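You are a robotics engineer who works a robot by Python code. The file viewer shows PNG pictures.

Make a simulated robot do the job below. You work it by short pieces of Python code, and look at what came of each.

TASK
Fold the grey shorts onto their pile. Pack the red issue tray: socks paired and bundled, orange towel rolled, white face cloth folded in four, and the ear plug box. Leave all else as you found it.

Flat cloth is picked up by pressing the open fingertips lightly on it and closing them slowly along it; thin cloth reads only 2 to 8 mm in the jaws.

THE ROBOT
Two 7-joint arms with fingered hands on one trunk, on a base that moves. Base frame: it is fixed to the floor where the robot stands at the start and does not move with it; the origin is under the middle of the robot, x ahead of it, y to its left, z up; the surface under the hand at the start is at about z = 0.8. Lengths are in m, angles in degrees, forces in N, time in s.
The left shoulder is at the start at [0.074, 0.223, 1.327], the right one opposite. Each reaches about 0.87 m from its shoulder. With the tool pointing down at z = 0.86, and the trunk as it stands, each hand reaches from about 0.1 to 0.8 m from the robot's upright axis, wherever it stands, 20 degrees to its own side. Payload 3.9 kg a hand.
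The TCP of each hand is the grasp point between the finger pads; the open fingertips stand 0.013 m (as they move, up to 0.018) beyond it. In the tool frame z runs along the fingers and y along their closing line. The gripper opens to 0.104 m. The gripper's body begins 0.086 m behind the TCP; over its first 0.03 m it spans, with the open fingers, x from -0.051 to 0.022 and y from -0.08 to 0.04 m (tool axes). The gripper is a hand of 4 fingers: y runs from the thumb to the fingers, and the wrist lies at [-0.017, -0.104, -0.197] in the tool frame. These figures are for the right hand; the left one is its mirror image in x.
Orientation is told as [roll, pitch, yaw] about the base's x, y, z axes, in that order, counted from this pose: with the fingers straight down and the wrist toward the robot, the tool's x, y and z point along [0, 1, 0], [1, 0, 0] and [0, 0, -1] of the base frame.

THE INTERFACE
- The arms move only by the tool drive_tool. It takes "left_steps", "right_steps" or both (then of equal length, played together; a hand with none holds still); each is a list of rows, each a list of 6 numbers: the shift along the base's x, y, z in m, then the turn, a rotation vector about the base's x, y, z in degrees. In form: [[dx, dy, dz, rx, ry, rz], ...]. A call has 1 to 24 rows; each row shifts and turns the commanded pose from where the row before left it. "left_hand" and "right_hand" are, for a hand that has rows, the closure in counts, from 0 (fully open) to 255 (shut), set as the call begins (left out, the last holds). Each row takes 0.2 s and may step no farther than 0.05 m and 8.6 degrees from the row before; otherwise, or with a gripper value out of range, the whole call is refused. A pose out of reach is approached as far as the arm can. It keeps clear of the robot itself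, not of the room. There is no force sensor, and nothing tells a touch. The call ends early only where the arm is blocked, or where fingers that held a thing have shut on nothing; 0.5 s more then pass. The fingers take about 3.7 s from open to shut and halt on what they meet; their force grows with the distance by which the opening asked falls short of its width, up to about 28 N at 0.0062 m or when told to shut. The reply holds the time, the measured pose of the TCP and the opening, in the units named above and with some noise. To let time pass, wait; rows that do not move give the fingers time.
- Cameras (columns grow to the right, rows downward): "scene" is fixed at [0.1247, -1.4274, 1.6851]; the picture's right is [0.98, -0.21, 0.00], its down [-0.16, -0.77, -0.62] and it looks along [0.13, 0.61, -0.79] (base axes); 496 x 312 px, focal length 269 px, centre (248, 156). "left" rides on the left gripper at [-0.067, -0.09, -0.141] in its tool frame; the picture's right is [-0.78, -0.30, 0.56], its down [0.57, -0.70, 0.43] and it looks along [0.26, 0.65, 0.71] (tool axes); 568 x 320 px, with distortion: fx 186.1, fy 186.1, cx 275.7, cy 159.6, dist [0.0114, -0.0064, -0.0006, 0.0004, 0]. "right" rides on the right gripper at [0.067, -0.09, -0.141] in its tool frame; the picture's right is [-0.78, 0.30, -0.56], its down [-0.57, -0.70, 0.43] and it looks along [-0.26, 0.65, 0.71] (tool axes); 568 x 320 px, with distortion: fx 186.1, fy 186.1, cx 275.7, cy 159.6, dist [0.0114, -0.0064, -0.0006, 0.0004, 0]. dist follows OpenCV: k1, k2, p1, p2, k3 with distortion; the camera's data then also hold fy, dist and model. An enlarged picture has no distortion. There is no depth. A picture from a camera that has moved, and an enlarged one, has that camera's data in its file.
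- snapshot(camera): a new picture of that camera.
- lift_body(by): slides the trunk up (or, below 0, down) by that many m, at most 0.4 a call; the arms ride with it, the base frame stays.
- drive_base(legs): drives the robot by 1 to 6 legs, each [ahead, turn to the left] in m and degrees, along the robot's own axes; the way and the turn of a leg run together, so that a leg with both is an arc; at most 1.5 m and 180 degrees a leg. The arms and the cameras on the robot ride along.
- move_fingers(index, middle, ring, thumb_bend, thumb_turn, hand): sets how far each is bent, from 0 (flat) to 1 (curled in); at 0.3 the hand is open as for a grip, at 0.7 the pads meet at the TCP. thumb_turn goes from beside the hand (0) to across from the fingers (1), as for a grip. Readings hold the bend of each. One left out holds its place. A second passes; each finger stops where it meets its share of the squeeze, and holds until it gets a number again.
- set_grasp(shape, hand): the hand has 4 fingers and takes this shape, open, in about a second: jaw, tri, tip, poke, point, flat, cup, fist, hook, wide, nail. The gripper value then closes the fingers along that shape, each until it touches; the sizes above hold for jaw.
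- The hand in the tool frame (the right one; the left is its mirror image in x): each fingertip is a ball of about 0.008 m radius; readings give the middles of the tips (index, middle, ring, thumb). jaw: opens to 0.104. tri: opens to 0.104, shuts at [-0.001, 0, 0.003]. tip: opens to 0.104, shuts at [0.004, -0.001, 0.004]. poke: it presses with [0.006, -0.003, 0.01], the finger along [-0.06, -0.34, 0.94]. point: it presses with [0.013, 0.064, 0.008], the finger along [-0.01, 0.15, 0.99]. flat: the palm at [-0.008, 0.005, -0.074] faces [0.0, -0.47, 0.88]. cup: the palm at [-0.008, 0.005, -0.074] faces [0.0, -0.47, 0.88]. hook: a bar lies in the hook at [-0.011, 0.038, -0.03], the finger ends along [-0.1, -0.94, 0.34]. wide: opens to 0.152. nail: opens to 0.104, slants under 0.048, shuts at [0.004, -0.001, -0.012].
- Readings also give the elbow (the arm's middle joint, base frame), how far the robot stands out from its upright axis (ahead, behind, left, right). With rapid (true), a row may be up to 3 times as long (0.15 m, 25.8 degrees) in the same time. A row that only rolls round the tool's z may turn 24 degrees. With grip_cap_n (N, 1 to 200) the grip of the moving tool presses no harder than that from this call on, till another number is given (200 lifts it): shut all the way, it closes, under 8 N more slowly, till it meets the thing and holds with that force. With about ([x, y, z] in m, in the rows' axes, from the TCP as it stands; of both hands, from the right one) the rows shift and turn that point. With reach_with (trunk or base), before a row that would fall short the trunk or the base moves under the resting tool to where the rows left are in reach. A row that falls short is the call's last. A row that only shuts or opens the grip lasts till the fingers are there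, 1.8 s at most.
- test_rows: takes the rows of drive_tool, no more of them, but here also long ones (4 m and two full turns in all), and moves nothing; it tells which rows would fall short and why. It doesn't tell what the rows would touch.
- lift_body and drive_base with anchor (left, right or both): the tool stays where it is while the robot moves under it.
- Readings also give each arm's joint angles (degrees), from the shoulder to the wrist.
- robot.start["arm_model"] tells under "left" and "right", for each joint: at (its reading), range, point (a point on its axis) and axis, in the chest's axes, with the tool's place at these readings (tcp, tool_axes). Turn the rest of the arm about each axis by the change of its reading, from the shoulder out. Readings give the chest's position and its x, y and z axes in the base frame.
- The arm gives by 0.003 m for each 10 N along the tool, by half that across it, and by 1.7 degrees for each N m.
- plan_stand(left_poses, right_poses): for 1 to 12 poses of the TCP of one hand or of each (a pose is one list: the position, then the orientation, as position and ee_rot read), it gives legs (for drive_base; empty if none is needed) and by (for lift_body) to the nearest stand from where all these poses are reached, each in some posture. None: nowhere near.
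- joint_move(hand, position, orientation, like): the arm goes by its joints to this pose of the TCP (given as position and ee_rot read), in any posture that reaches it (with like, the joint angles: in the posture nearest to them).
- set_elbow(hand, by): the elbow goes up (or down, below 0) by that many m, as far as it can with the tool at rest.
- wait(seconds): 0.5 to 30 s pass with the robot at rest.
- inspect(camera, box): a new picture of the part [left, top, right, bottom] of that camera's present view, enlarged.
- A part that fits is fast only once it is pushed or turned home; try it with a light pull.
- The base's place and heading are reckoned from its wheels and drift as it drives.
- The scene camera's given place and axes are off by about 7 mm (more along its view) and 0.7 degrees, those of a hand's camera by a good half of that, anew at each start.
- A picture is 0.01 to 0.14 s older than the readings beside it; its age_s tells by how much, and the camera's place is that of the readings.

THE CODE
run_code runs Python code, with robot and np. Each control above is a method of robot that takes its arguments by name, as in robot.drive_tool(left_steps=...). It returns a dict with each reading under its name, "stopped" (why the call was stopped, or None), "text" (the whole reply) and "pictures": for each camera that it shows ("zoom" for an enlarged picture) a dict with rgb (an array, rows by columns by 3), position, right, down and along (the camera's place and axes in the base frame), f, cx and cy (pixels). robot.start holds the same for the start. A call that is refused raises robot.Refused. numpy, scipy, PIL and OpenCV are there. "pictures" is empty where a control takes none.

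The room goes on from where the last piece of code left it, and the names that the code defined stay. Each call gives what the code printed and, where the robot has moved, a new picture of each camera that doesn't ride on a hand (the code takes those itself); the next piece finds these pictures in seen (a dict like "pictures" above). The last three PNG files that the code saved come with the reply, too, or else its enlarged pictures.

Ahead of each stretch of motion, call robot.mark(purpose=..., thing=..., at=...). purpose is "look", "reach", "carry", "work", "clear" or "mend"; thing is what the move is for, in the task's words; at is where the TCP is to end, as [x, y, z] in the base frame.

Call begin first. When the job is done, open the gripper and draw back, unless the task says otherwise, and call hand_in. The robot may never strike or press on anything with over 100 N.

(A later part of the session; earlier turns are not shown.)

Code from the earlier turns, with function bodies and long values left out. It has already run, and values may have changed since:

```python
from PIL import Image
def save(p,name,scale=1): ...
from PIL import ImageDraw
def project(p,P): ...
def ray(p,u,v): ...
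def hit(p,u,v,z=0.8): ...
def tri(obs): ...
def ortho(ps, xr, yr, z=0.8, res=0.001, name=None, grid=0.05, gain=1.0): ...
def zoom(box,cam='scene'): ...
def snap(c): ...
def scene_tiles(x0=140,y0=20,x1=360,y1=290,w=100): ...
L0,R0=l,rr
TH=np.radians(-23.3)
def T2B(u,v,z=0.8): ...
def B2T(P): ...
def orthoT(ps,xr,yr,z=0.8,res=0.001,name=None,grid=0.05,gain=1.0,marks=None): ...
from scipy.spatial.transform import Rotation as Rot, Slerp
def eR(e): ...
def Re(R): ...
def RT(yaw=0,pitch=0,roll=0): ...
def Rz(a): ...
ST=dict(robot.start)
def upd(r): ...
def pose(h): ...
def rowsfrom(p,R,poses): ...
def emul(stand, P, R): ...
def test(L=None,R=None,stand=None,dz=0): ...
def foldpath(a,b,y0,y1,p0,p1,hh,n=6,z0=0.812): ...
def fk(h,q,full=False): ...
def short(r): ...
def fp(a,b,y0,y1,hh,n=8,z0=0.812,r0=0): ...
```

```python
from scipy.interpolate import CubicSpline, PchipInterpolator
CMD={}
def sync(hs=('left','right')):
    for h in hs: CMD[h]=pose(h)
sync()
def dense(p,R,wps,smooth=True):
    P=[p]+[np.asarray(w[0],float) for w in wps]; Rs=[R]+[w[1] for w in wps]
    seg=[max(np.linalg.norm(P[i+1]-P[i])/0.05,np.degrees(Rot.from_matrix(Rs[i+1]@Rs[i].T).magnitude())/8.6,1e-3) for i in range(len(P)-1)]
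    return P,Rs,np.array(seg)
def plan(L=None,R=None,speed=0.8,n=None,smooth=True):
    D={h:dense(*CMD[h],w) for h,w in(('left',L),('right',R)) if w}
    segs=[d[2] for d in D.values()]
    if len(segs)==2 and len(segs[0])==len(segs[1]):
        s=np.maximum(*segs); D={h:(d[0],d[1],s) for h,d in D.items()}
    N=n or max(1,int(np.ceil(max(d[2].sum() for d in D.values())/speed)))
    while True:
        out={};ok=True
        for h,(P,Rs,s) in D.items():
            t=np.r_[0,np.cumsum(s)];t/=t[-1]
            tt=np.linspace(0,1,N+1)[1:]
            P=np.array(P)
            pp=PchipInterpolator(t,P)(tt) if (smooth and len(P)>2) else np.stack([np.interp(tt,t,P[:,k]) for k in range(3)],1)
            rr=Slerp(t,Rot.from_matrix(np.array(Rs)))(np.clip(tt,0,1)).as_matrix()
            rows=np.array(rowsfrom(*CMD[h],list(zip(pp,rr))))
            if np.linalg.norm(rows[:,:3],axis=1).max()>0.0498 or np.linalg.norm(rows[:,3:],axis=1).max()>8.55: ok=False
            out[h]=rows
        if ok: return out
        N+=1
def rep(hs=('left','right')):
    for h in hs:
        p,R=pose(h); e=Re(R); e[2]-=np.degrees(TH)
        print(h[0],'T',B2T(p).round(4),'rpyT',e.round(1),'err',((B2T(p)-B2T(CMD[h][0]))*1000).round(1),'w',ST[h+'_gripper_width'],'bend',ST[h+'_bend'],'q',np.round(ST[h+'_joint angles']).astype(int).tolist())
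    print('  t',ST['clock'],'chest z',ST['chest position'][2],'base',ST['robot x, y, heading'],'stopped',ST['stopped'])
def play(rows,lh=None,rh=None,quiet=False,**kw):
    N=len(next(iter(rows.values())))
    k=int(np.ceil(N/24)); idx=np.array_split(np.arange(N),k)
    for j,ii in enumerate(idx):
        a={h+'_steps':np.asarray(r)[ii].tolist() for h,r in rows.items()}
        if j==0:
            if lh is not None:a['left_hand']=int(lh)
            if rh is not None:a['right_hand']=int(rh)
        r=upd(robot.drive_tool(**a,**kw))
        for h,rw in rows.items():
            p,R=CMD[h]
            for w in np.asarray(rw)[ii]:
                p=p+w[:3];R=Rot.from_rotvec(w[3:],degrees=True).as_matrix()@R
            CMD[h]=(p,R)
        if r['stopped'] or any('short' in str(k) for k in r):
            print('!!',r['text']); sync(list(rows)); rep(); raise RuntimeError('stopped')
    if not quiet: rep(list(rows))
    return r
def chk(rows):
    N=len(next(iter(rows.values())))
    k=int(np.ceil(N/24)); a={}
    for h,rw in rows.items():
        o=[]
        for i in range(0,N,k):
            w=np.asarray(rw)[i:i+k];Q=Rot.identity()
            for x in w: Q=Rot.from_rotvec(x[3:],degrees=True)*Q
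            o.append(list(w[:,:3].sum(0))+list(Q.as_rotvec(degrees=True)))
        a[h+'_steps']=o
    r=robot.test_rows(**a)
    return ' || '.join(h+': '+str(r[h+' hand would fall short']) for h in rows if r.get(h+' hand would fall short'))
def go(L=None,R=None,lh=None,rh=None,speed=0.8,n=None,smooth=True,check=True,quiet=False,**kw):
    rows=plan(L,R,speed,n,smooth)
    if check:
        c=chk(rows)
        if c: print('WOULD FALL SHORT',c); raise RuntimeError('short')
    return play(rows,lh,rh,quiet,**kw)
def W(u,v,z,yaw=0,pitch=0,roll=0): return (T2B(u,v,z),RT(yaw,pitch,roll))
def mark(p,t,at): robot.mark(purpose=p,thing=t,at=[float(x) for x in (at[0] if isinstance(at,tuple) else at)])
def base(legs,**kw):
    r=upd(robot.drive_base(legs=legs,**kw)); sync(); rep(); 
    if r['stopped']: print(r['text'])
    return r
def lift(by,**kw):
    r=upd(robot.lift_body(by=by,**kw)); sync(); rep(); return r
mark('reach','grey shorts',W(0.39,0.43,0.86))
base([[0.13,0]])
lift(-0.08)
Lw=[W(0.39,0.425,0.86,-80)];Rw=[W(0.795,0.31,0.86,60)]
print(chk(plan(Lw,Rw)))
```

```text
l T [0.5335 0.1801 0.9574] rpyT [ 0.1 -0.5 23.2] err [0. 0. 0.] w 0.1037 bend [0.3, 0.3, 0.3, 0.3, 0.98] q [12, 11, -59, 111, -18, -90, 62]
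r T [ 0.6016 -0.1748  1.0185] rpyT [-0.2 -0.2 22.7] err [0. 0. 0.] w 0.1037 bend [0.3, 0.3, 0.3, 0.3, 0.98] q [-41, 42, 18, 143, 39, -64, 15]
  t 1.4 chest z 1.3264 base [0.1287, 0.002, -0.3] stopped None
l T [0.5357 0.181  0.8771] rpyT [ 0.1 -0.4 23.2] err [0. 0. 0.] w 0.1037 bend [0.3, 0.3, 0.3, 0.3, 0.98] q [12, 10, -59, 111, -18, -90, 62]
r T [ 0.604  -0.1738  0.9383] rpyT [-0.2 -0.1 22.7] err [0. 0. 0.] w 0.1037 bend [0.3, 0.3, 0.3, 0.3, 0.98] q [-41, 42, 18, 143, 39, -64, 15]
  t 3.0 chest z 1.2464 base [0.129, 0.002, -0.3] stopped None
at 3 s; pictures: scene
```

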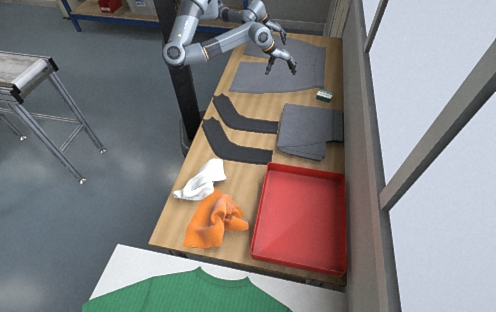

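```python
go(Lw,Rw,lh=100,rh=100)
def tips(h):
    p,R=pose(h); return np.array([p+R@np.array(t) for t in ST[h+'_fingertips']])
def tipsT(h): return np.array([B2T(t) for t in tips(h)])
def draw_tips(p,scale=2,hs=('left','right'),gain=1):
    im=p['rgb'] if gain==1 else (255*(p['rgb']/255.)**(1/gain)).astype(np.uint8)
    I=Image.fromarray(im).resize((int(p['rgb'].shape[1]*scale),int(p['rgb'].shape[0]*scale)),Image.LANCZOS);D=ImageDraw.Draw(I)
    for h in hs:
        for t in tips(h):
            u,v=(project(p,t)+0.5)*scale; D.ellipse([u-2,v-2,u+2,v+2],fill=(255,0,255))
    return I
def zoomT(u,v,z=0.8,w=90):
    c=project(robot.start['pictures']['scene'],T2B(u,v,z)); h=w*312/496
    x=min(max(c[0]-w/2,0),496-w); y=min(max(c[1]-h/2,0),312-h)
    return zoom([int(x),int(y),int(x)+int(w),int(y)+int(h)])
print(ST['left_fingertips'],ST['right_fingertips'])
print(tipsT('left').round(4),tipsT('right').round(4))
l=snap('left');rr=snap('right')
draw_tips(zoomT(0.6,0.37,0.85,130)).save('a.png')
draw_tips(l).save('l.png');draw_tips(rr).save('r.png')
L1,R1=l,rr
```

```text
l T [0.3908 0.4254 0.8574] rpyT [ -0.1   0.  -80. ] err [ 0.8  0.4 -2.6] w 0.0651 bend [0.46, 0.45, 0.46, 0.44, 0.99] q [16, 75, -36, 118, 103, -65, -73]
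r T [0.795  0.3093 0.8592] rpyT [-0.1  0.1 59.9] err [ 0.  -0.7 -0.8] w 0.0649 bend [0.46, 0.45, 0.46, 0.44, 0.99] q [52, 13, -40, 53, 44, -51, -3]
  t 7.3 chest z 1.2462 base [0.1289, 0.002, -0.3] stopped None
[[-0.009, 0.0392, 0.0037], [0.0106, 0.0395, 0.0037], [0.0326, 0.0403, -0.0001], [0.0004, -0.0402, 0.0029]] [[0.0098, 0.0394, 0.0045], [-0.0113, 0.0399, 0.0048], [-0.0329, 0.0387, 0.0], [0.0003, -0.0396, 0.003]]
[[0.3888 0.3852 0.8537]
 [0.4081 0.3883 0.8537]
 [0.4299 0.3913 0.8574]
 [0.3842 0.465  0.8545]] [[0.8063 0.3483 0.8546]
 [0.8248 0.3381 0.8544]
 [0.8429 0.3263 0.8592]
 [0.7749 0.2752 0.8563]]
at 7 s; pictures: scene, a.png, l.png, r.png
```

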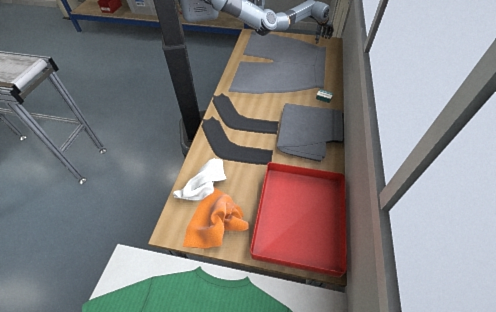

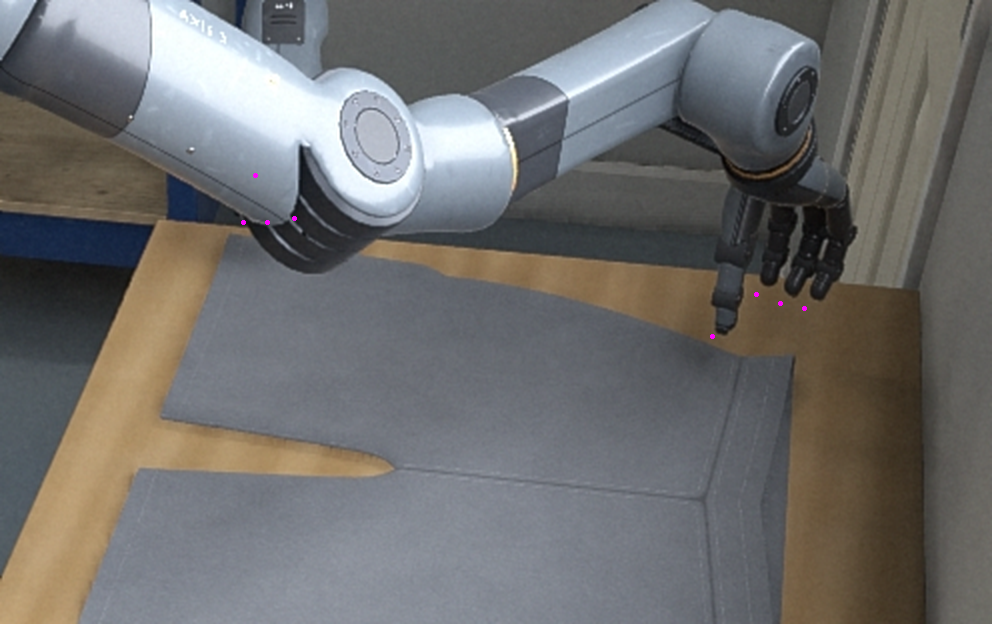

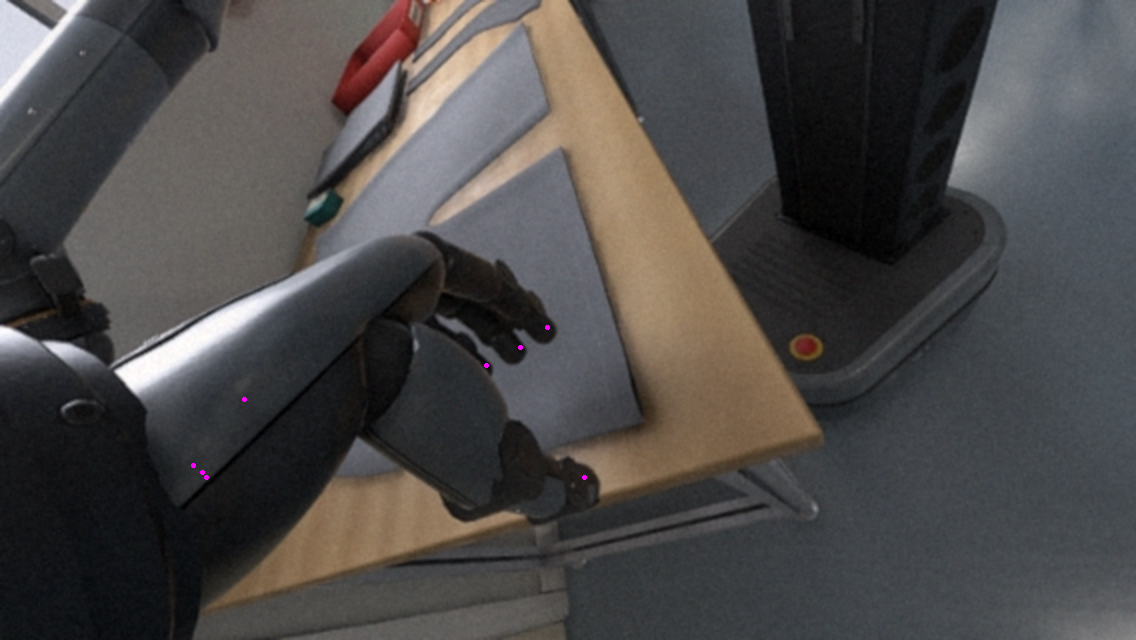

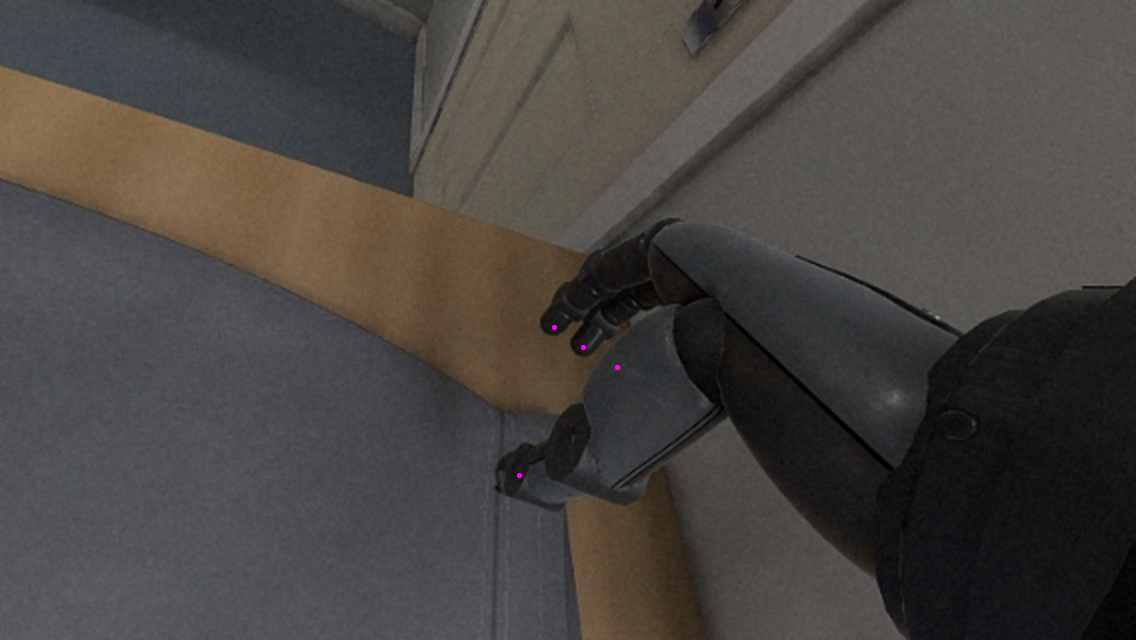

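```python
zl=zoom([250,160,400,254],'left'); zr=zoom([200,170,320,250],'right')
save(zl,'a.png',1.5)
orthoT(L1,(0.25,0.6),(0.1,0.55),z=0.797,res=0.0006,name='l.png',marks=tipsT('left'),gain=1.3)
orthoT(R1,(0.6,0.95),(0.1,0.55),z=0.797,res=0.0006,name='r.png',marks=tipsT('right'),gain=1.6)
for o in([(L0,394/2-.25,527/2-.25),(L1,642/2-.25,424/2-.25)],[(L0,640/2-.25,543/2-.25),(L1,563/2-.25,148/2-.25)],[(L0,366/2,602/2),(L1,822/2,437/2)]):
    X,e=tri(o);print(B2T(X).round(4),np.round(e,4))
```

```text
Traceback (most recent call last):
  File "code12", line 4, in <module>
    orthoT(L1,(0.25,0.6),(0.1,0.55),z=0.797,res=0.0006,name='l.png',marks=tipsT('left'),gain=1.3)
    ~~~~~~^^^^^^^^^^^^^^^^^^^^^^^^^^^^^^^^^^^^^^^^^^^^^^^^^^^^^^^^^^^^^^^^^^^^^^^^^^^^^^^^^^^^^^^
  File "code3", line 25, in orthoT
    for m in (marks or []):
              ^^^^^^^^^^^
ValueError: The truth value of an array with more than one element is ambiguous. Use a.any() or a.all()
at 7 s; pictures: a.png
```

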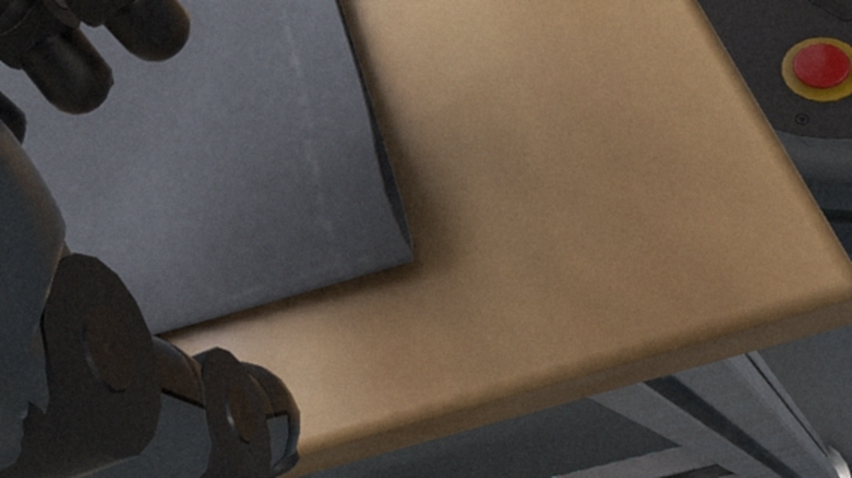

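```python
orthoT(L1,(0.25,0.6),(0.1,0.55),z=0.797,res=0.0006,name='l.png',marks=list(tipsT('left')),gain=1.3)
orthoT(R1,(0.6,0.95),(0.1,0.55),z=0.797,res=0.0006,name='r.png',marks=list(tipsT('right')),gain=1.6)
for o in([(L0,394/2-.25,527/2-.25),(L1,642/2-.25,424/2-.25)],[(L0,640/2-.25,543/2-.25),(L1,563/2-.25,148/2-.25)],[(L0,366/2,602/2),(L1,822/2,437/2)]):
    X,e=tri(o);print(B2T(X).round(4),np.round(e,4))
```

```text
[0.3637 0.4377 0.811 ] [0.0033 0.0033]
[0.3595 0.1578 0.8046] [0.0016 0.0016]
[0.2938 0.4665 0.8027] [0.0029 0.0029]
at 7 s; pictures: l.png, r.png
```

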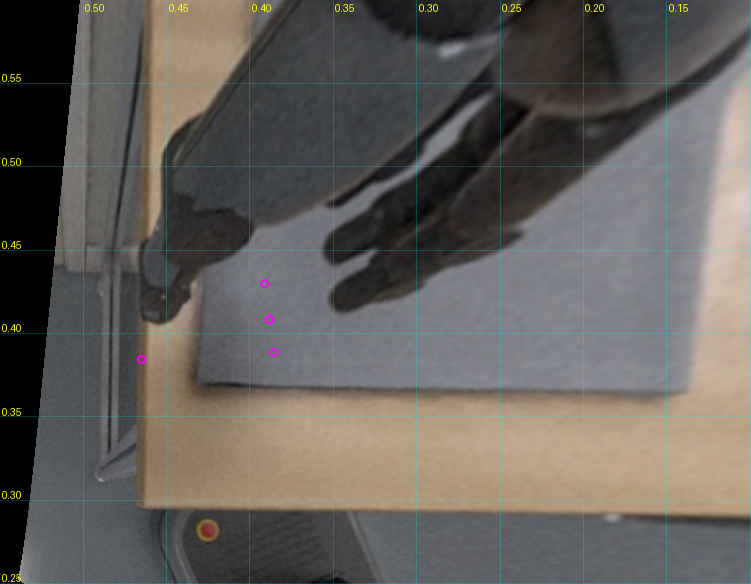

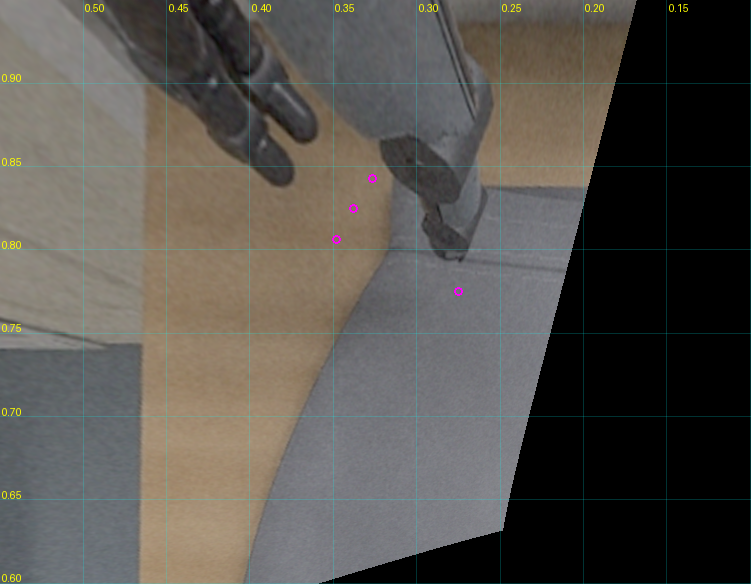

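```python
go([W(0.395,0.392,0.826,-85)],[W(0.782,0.28,0.826,68)],speed=0.4)
for z in(0.819,0.814,0.810):
    go([W(0.395,0.392,z,-85)],[W(0.782,0.28,z,68)],check=False)
    print(tipsT('left')[:,2].round(4),tipsT('right')[:,2].round(4))
    if z-ST['left_position'][2]<0.0005 or z-ST['right_position'][2]<-0.001: break
def hands(gl=1.3,gr=1.5):
    a=zoom([190,120,370,280],'left');b=zoom([200,120,380,280],'right')
    f=lambda p,g:(255*(p['rgb']/255.)**(1/g)).astype(np.uint8)
    Image.fromarray(np.hstack([f(a,gl),f(b,gr)])).resize((1704,480),Image.LANCZOS).save('h.png')
hands()
```

```text
l T [0.3956 0.3926 0.8246] rpyT [  0.2   0.  -85.1] err [ 0.6  0.6 -1.4] w 0.0651 bend [0.46, 0.45, 0.46, 0.44, 0.99] q [18, 68, -42, 116, 97, -65, -74]
r T [0.782  0.2797 0.8248] rpyT [-0.2  0.2 67.7] err [ 0.  -0.3 -1.2] w 0.0649 bend [0.46, 0.45, 0.46, 0.44, 0.99] q [47, 16, -40, 56, 51, -50, -15]
  t 9.0 chest z 1.2462 base [0.1289, 0.002, -0.3] stopped None
l T [0.3957 0.3925 0.8179] rpyT [  0.2   0.  -85. ] err [ 0.7  0.5 -1.1] w 0.0651 bend [0.46, 0.45, 0.46, 0.44, 0.99] q [18, 67, -42, 116, 96, -65, -75]
r T [0.7818 0.2801 0.8186] rpyT [-0.2  0.1 67.7] err [-0.2  0.1 -0.4] w 0.0649 bend [0.46, 0.45, 0.46, 0.44, 0.99] q [47, 16, -40, 55, 51, -50, -16]
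  t 9.8 chest z 1.2462 base [0.1289, 0.002, -0.3] stopped None
[0.8142 0.8142 0.8181 0.815 ] [0.814  0.8138 0.8186 0.8157]
l T [0.3959 0.3919 0.8154] rpyT [  0.4  -0.3 -85.1] err [ 0.9 -0.1  1.4] w 0.0645 bend [0.46, 0.46, 0.46, 0.44, 0.99] q [17, 67, -43, 115, 96, -64, -75]
r T [0.782  0.2793 0.8138] rpyT [-0.2  0.1 67.7] err [ 0.  -0.7 -0.2] w 0.0649 bend [0.46, 0.46, 0.46, 0.44, 0.99] q [47, 15, -40, 54, 51, -49, -16]
  t 10.4 chest z 1.2464 base [0.1289, 0.002, -0.3] stopped None
[0.8115 0.8113 0.8159 0.8118] [0.8092 0.809  0.8138 0.8109]
at 10 s; pictures: scene, h.png
```

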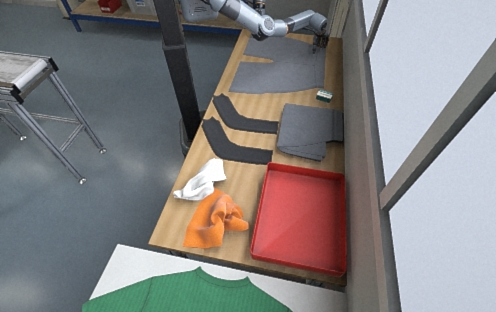

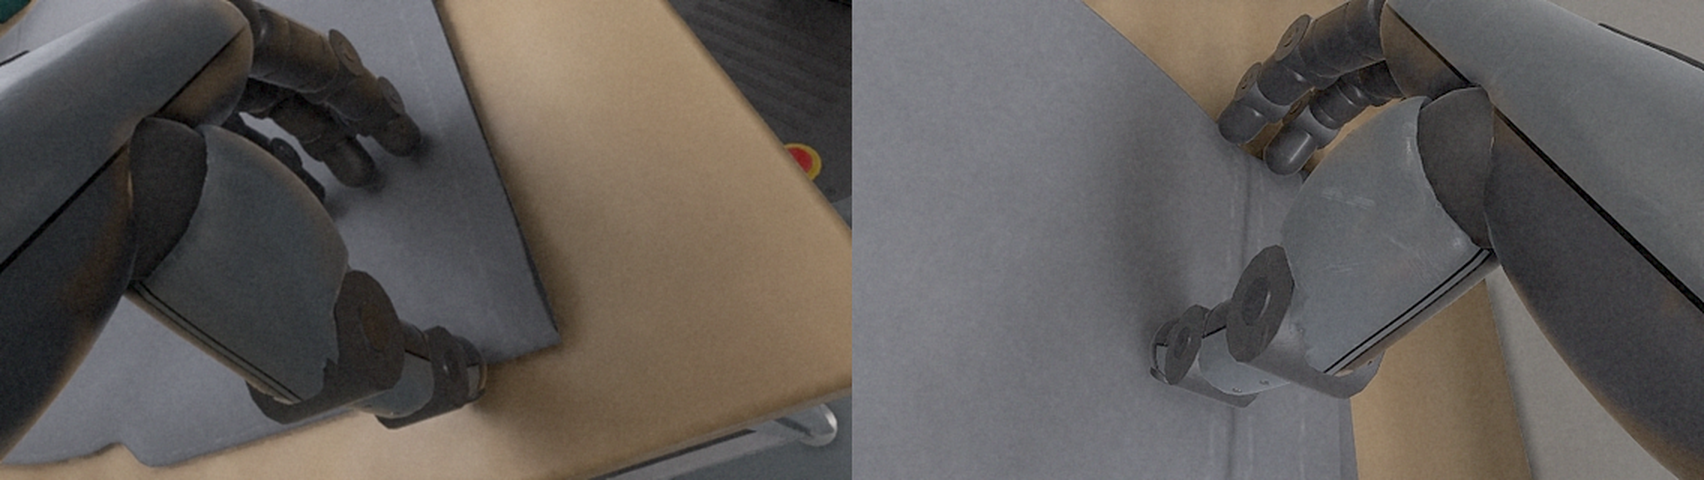

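```python
mark('work','grey shorts',W(0.395,0.367,0.814))
go(None,[W(0.782,0.28,0.8105,68)],check=False)
def ty(h): return CMD[h][1][:,1]
def rel(h,d): return (CMD[h][0]+np.asarray(d),CMD[h][1])
go([rel('left',ty('left')*0.026)],[rel('right',-ty('right')*0.026)],lh=255,rh=255,n=11,check=False)
hands()
print(tipsT('left').round(4),tipsT('right').round(4))
```

```text
r T [0.7824 0.2798 0.8129] rpyT [-0.4 -0.2 67.7] err [ 0.4 -0.2  2.4] w 0.0615 bend [0.46, 0.46, 0.46, 0.48, 0.99] q [47, 15, -40, 54, 51, -48, -16]
  t 11.1 chest z 1.2464 base [0.1289, 0.002, -0.3] stopped None
l T [0.3982 0.3655 0.8165] rpyT [  0.3  -0.2 -85.1] err [ 0.9 -0.6  2.5] w 0.0046 bend [0.68, 0.68, 0.71, 0.67, 1.0] q [18, 65, -44, 118, 93, -64, -71]
r T [0.7718 0.2556 0.8146] rpyT [-0.3  0.  67.7] err [-0.4 -0.3  4.1] w 0.0 bend [0.68, 0.7, 0.71, 0.7, 1.0] q [42, 19, -39, 63, 49, -51, -14]
  t 13.7 chest z 1.2462 base [0.1289, 0.002, -0.3] stopped None
[[0.3904 0.3558 0.8118]
 [0.4097 0.3558 0.813 ]
 [0.4282 0.3663 0.8154]
 [0.397  0.3816 0.8119]] [[0.7682 0.263  0.8102]
 [0.7842 0.257  0.8098]
 [0.7989 0.2454 0.8144]
 [0.767  0.2429 0.81  ]]
at 14 s; pictures: scene, h.png
```

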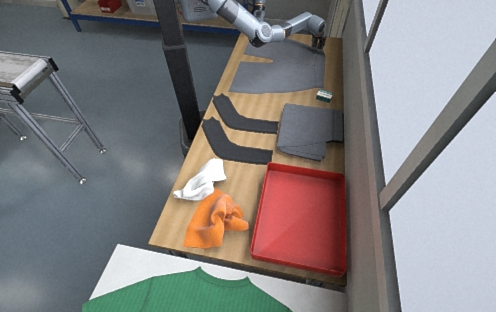

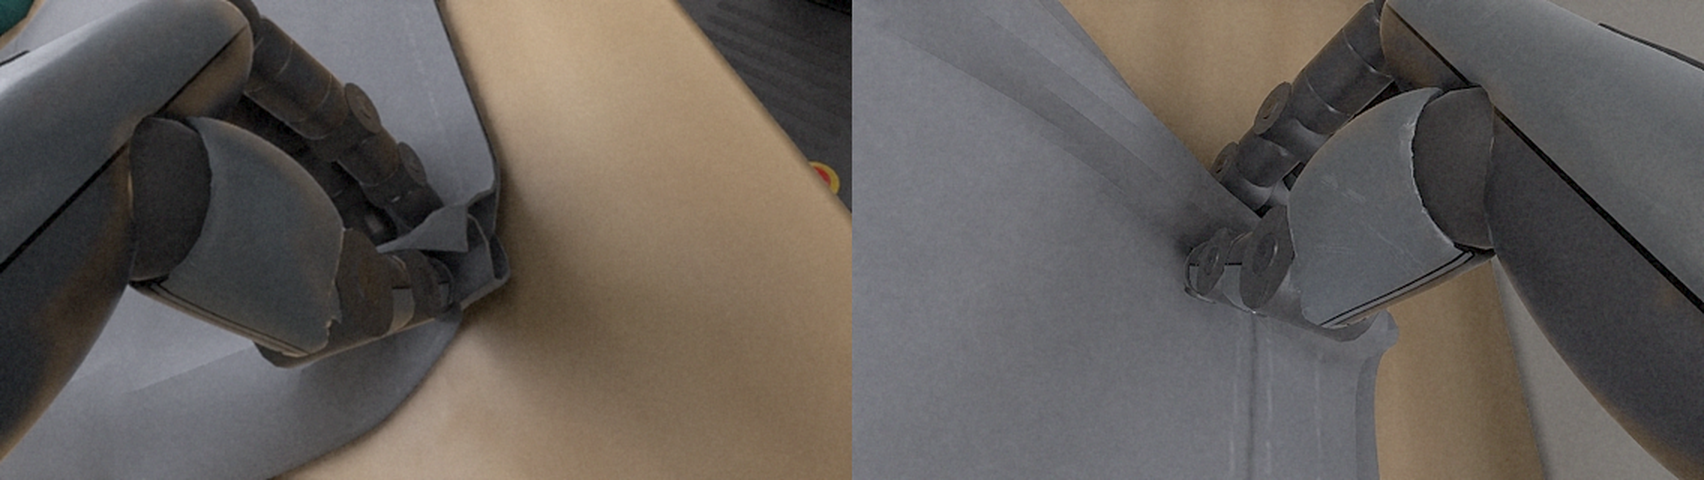

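```python
VC=0.122
def arcL(s): 
    a=np.pi*s; return W(0.398,VC+0.244*np.cos(a),0.8165+0.20*np.sin(a)+0.012*s,-85)
def arcR(s):
    a=np.pi*s; return W(0.772,VC+0.134*np.cos(a),0.8146+0.125*np.sin(a)+0.012*s,68+30*s)
ss=np.linspace(0,1,11)[1:]
print(chk(plan([arcL(s) for s in ss],[arcR(s) for s in ss])))
mark('work','grey shorts',arcL(1))
go([arcL(s) for s in ss[:3]],[arcR(s) for s in ss[:3]],speed=0.5)
hands()
save(zoomT(0.6,0.2,0.85,130),'a.png',2)
save(snap('left'),'l.png',2)
```

```text
l T [0.3984 0.2661 0.9809] rpyT [  0.    0.1 -85. ] err [ 0.4  0.7 -1. ] w 0.0 bend [0.7, 0.7, 0.72, 0.68, 1.0] q [29, 69, -37, 141, 97, -69, -41]
r T [0.7715 0.1996 0.9186] rpyT [ 0.   0.1 76.9] err [-0.5 -1.1 -0.7] w 0.0 bend [0.69, 0.7, 0.72, 0.7, 1.0] q [40, 32, -31, 83, 60, -67, -21]
  t 17.0 chest z 1.2462 base [0.1289, 0.002, -0.3] stopped None
at 18 s; pictures: scene, h.png, a.png, l.png
```

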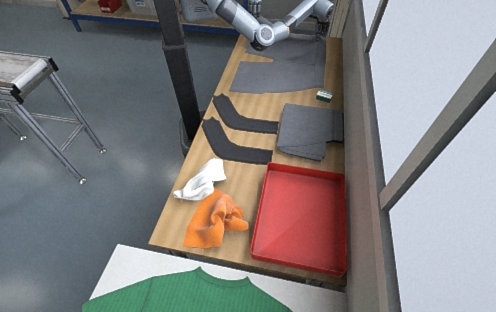

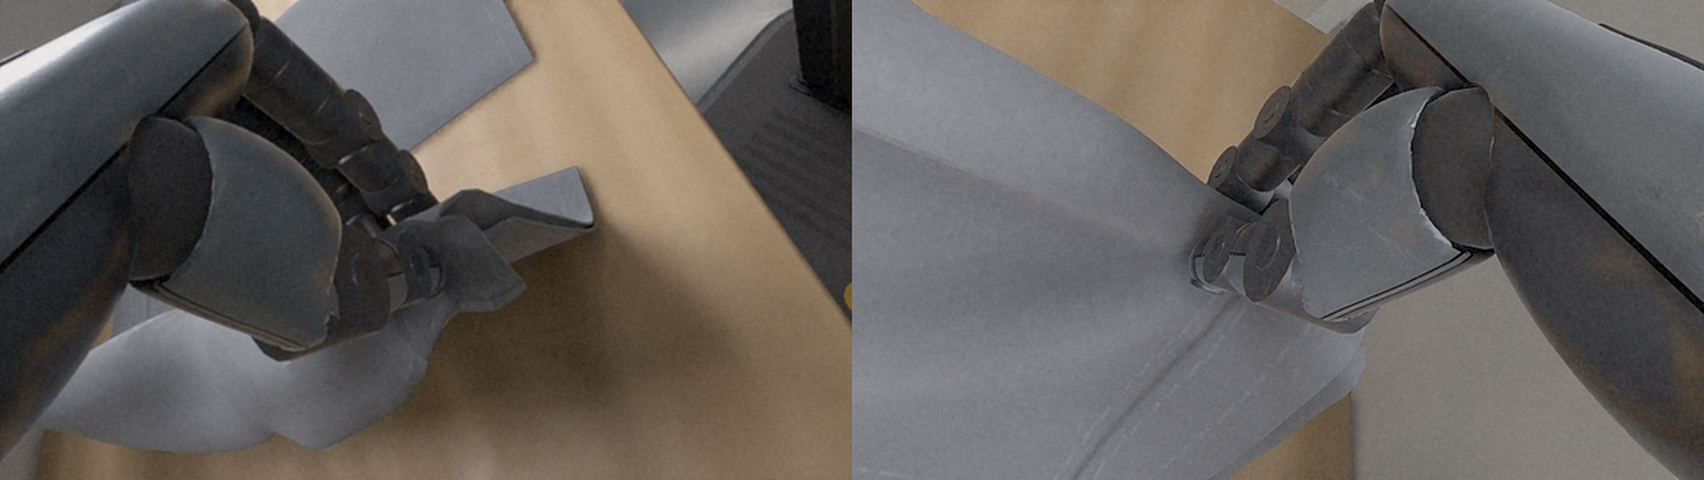

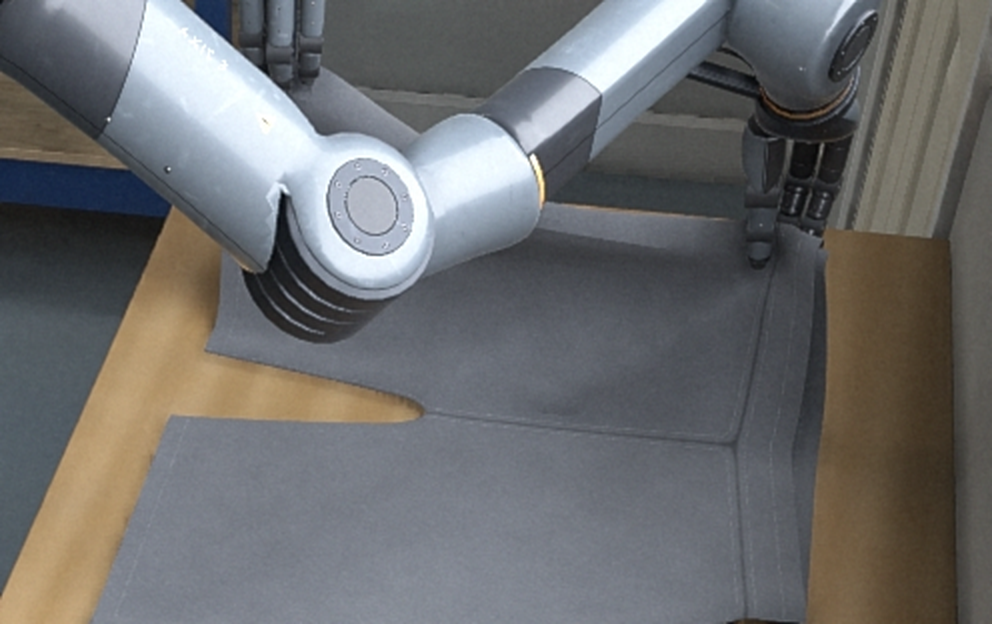

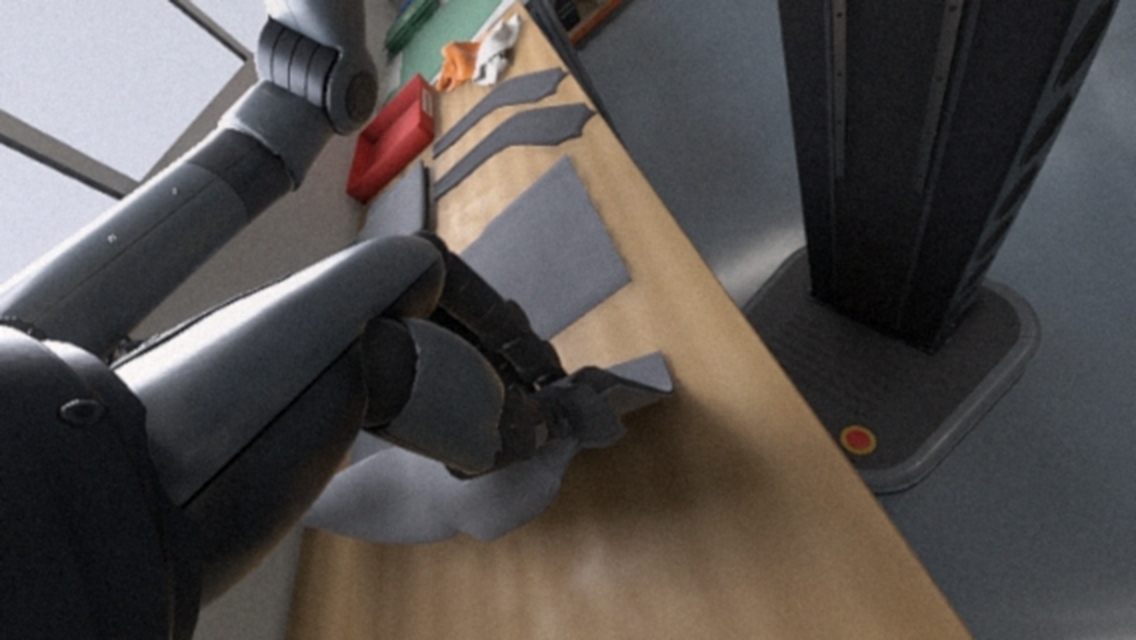

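```python
def arcL(s): 
    a=np.pi*s; return W(0.398,VC+0.244*np.cos(a),0.8165+0.215*np.sin(a)+0.02*s,-85)
def arcR(s):
    a=np.pi*s; return W(0.772,VC+0.134*np.cos(a),0.8146+0.125*np.sin(a)+0.02*s,68+30*s)
sq=[0.4,0.5,0.6,0.7,0.8,0.9,0.96]
go([arcL(s) for s in sq],[arcR(s) for s in sq],speed=0.55)
hands()
save(zoomT(0.6,0.0,0.85,140),'a.png',2)
save(snap('left'),'l.png',2)
```

```text
l T [ 0.3989 -0.1199  0.8613] rpyT [  0.1   0.1 -85. ] err [ 0.9  0.2 -1.3] w 0.0 bend [0.7, 0.7, 0.72, 0.68, 1.0] q [39, 0, -85, 105, 40, -64, -3]
r T [ 0.7722 -0.0122  0.8485] rpyT [ 0.1  0.  96.6] err [ 0.2 -1.2 -1. ] w 0.0 bend [0.69, 0.7, 0.71, 0.7, 1.0] q [25, 46, -18, 79, 84, -77, -65]
  t 22.5 chest z 1.2464 base [0.1289, 0.002, -0.3] stopped None
at 23 s; pictures: scene, h.png, a.png, l.png
```

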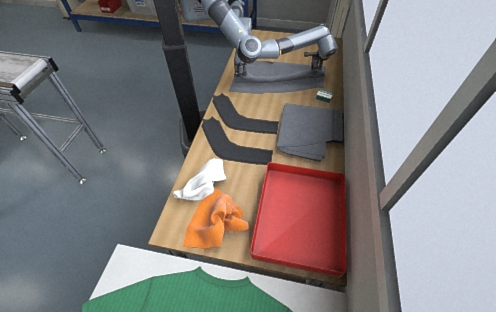

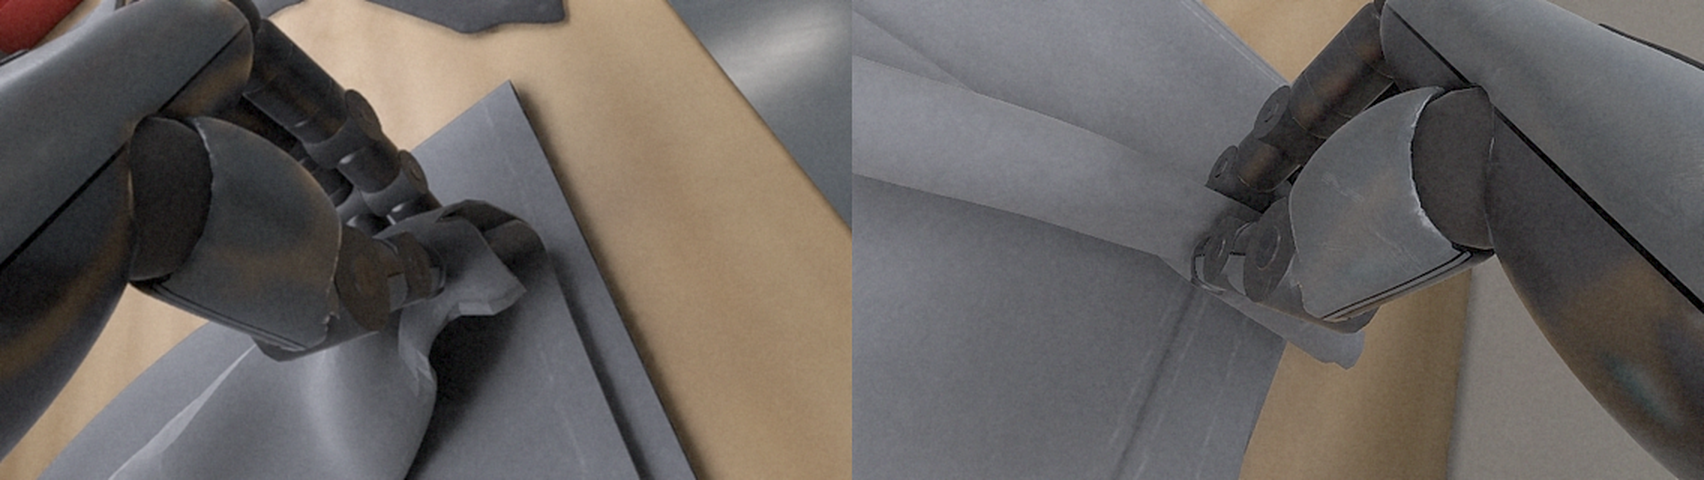

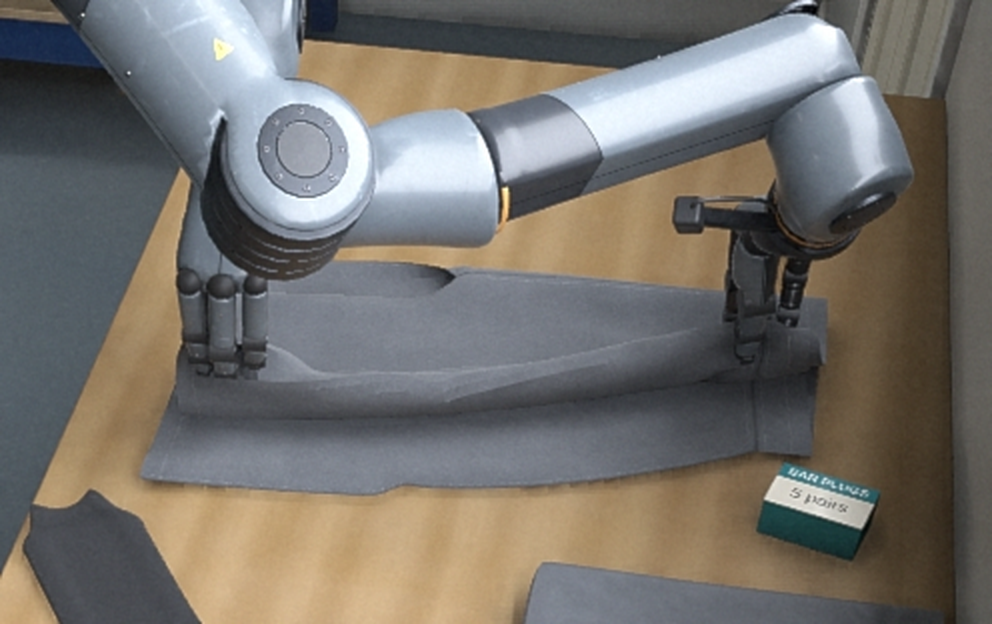

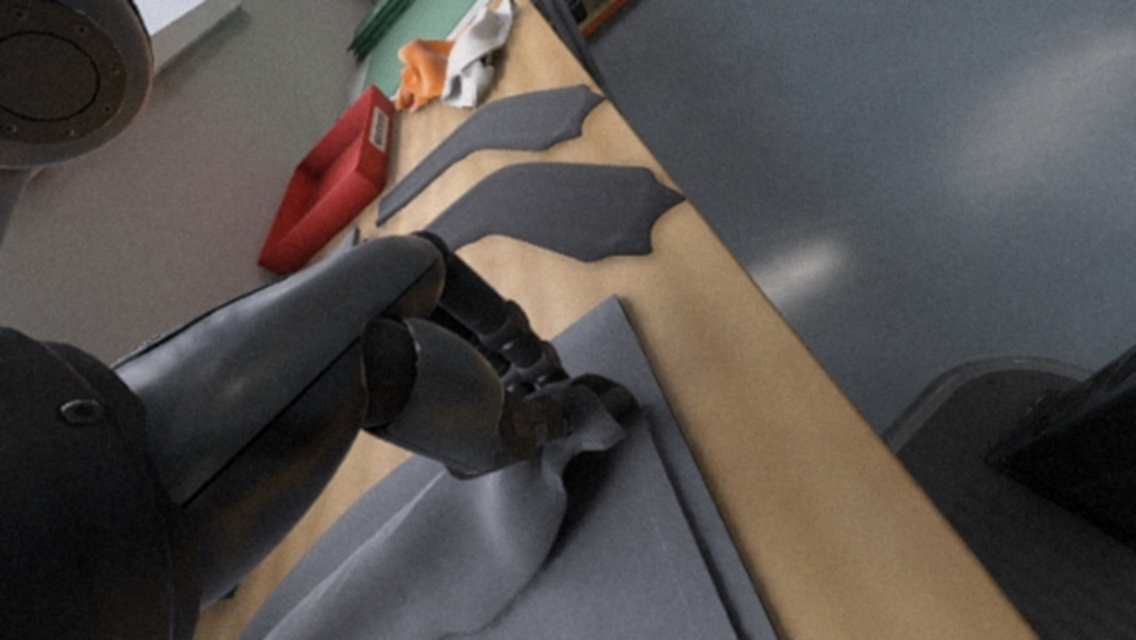

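```python
Lw=[W(0.392,-0.172,0.838,-85),W(0.392,-0.235,0.832,-85),W(0.392,-0.235,0.88,-85)]
Rw=[W(0.772,-0.055,0.836,96),W(0.772,-0.115,0.832,96),W(0.772,-0.115,0.88,96)]
print(chk(plan(Lw,Rw)))
go(Lw[:1],Rw[:1],speed=0.35)
hands()
save(zoomT(0.6,0.0,0.85,140),'a.png',2)
```

```text
left: row 3 (row 3: the arm would meet the robot's body; short by 0.029 m and 0.0 degrees; no clear posture reaches the last pose from here; it does with the tool turned by [-27.0, -13.0, 0.0] degrees about the base axes; with reach_with the robot looks for a place from which the rows are in reach)
l T [ 0.3935 -0.1717  0.8366] rpyT [  0.1   0.2 -85.1] err [ 1.5  0.3 -1.4] w 0.0 bend [0.7, 0.7, 0.72, 0.68, 1.0] q [49, -8, -93, 93, 42, -53, 6]
r T [ 0.772  -0.0563  0.8352] rpyT [ 0.1 -0.1 96.1] err [ 0.  -1.3 -0.8] w 0.0 bend [0.69, 0.7, 0.71, 0.7, 1.0] q [22, 49, -16, 77, 87, -76, -70]
  t 24.0 chest z 1.2455 base [0.1289, 0.002, -0.3] stopped None
at 24 s; pictures: scene, h.png, a.png
```

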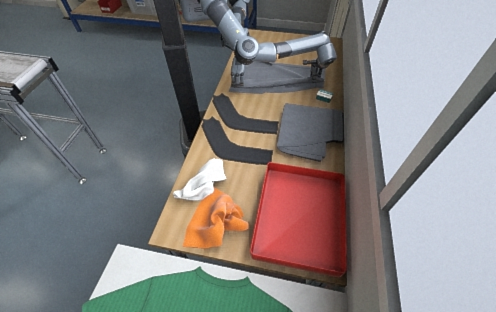

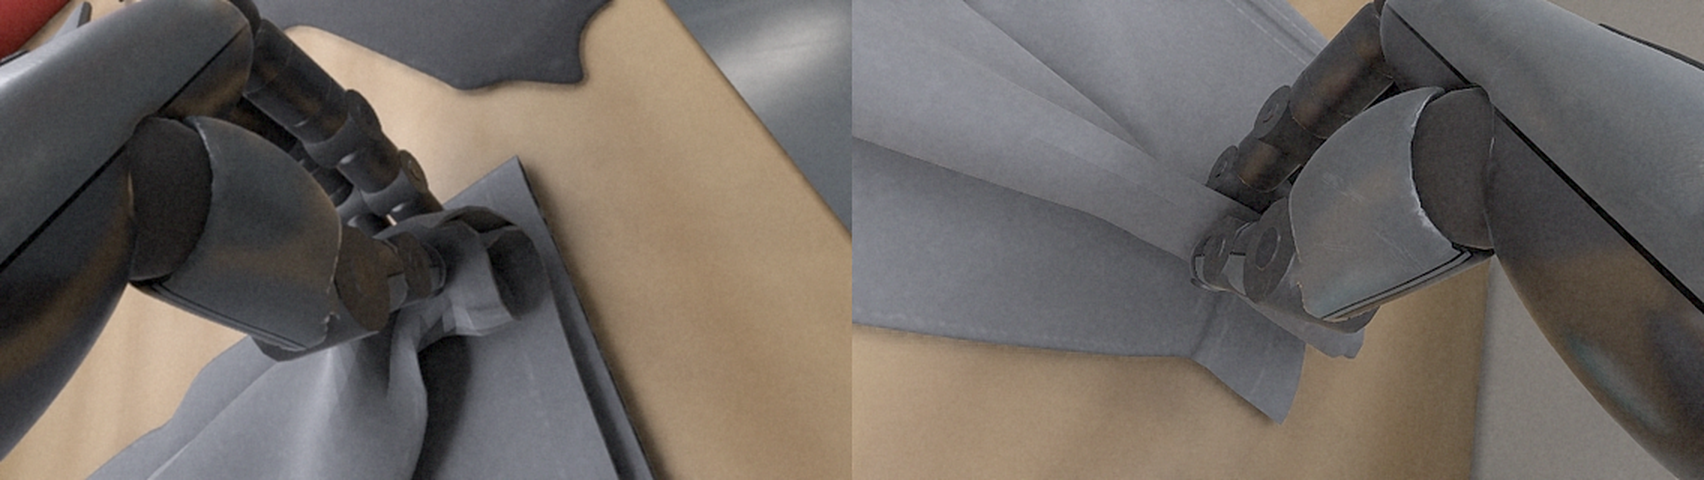

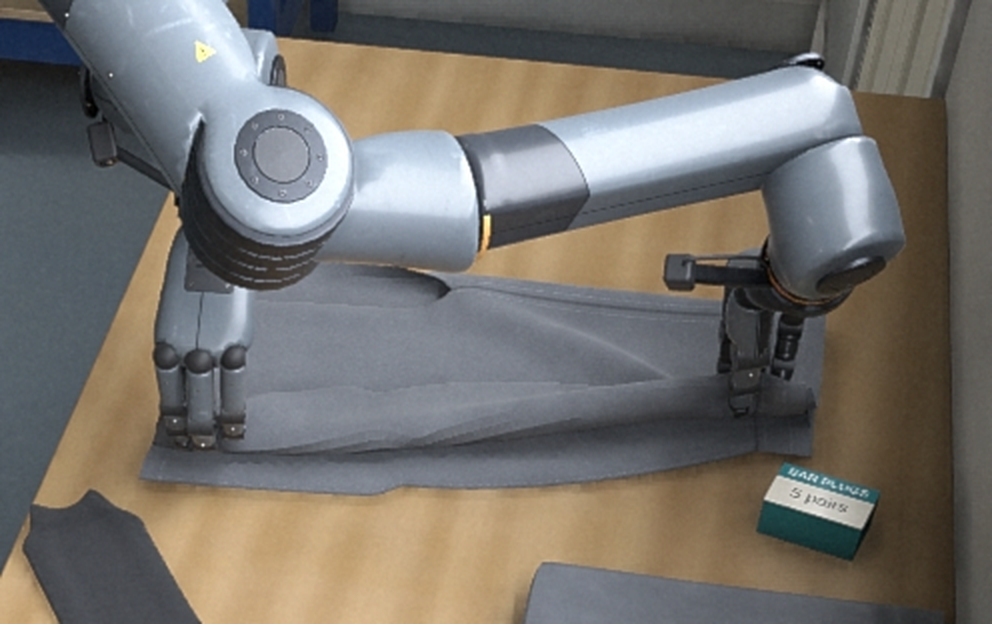

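```python
mark('clear','grey shorts',W(0.392,-0.235,0.835))
def seq(*parts):
    return {h:np.vstack([p[h] for p in parts]) for h in parts[0]}
def still(n,hs=('left','right')): return {h:np.zeros((n,6)) for h in hs}
rows=seq(still(3),plan([W(0.392,-0.235,0.832,-85)],[W(0.772,-0.115,0.831,96)],n=9))
play(rows,lh=150,rh=150)
hands()
save(zoomT(0.6,0.0,0.85,140),'a.png',2)
```

```text
l T [ 0.3932 -0.1998  0.8334] rpyT [  0.1   0.1 -85.1] err [ 1.2 35.2  1.4] w 0.0422 bend [0.53, 0.53, 0.54, 0.55, 1.0] q [53, -13, -95, 87, 44, -50, 9]
r T [ 0.7724 -0.0897  0.8321] rpyT [ 0.1 -0.1 96.2] err [ 0.4 25.3  1.1] w 0.0433 bend [0.53, 0.54, 0.54, 0.53, 1.0] q [21, 51, -14, 75, 89, -78, -74]
  t 27.1 chest z 1.2459 base [0.1289, 0.002, -0.3] stopped None
at 27 s; pictures: scene, h.png, a.png
```

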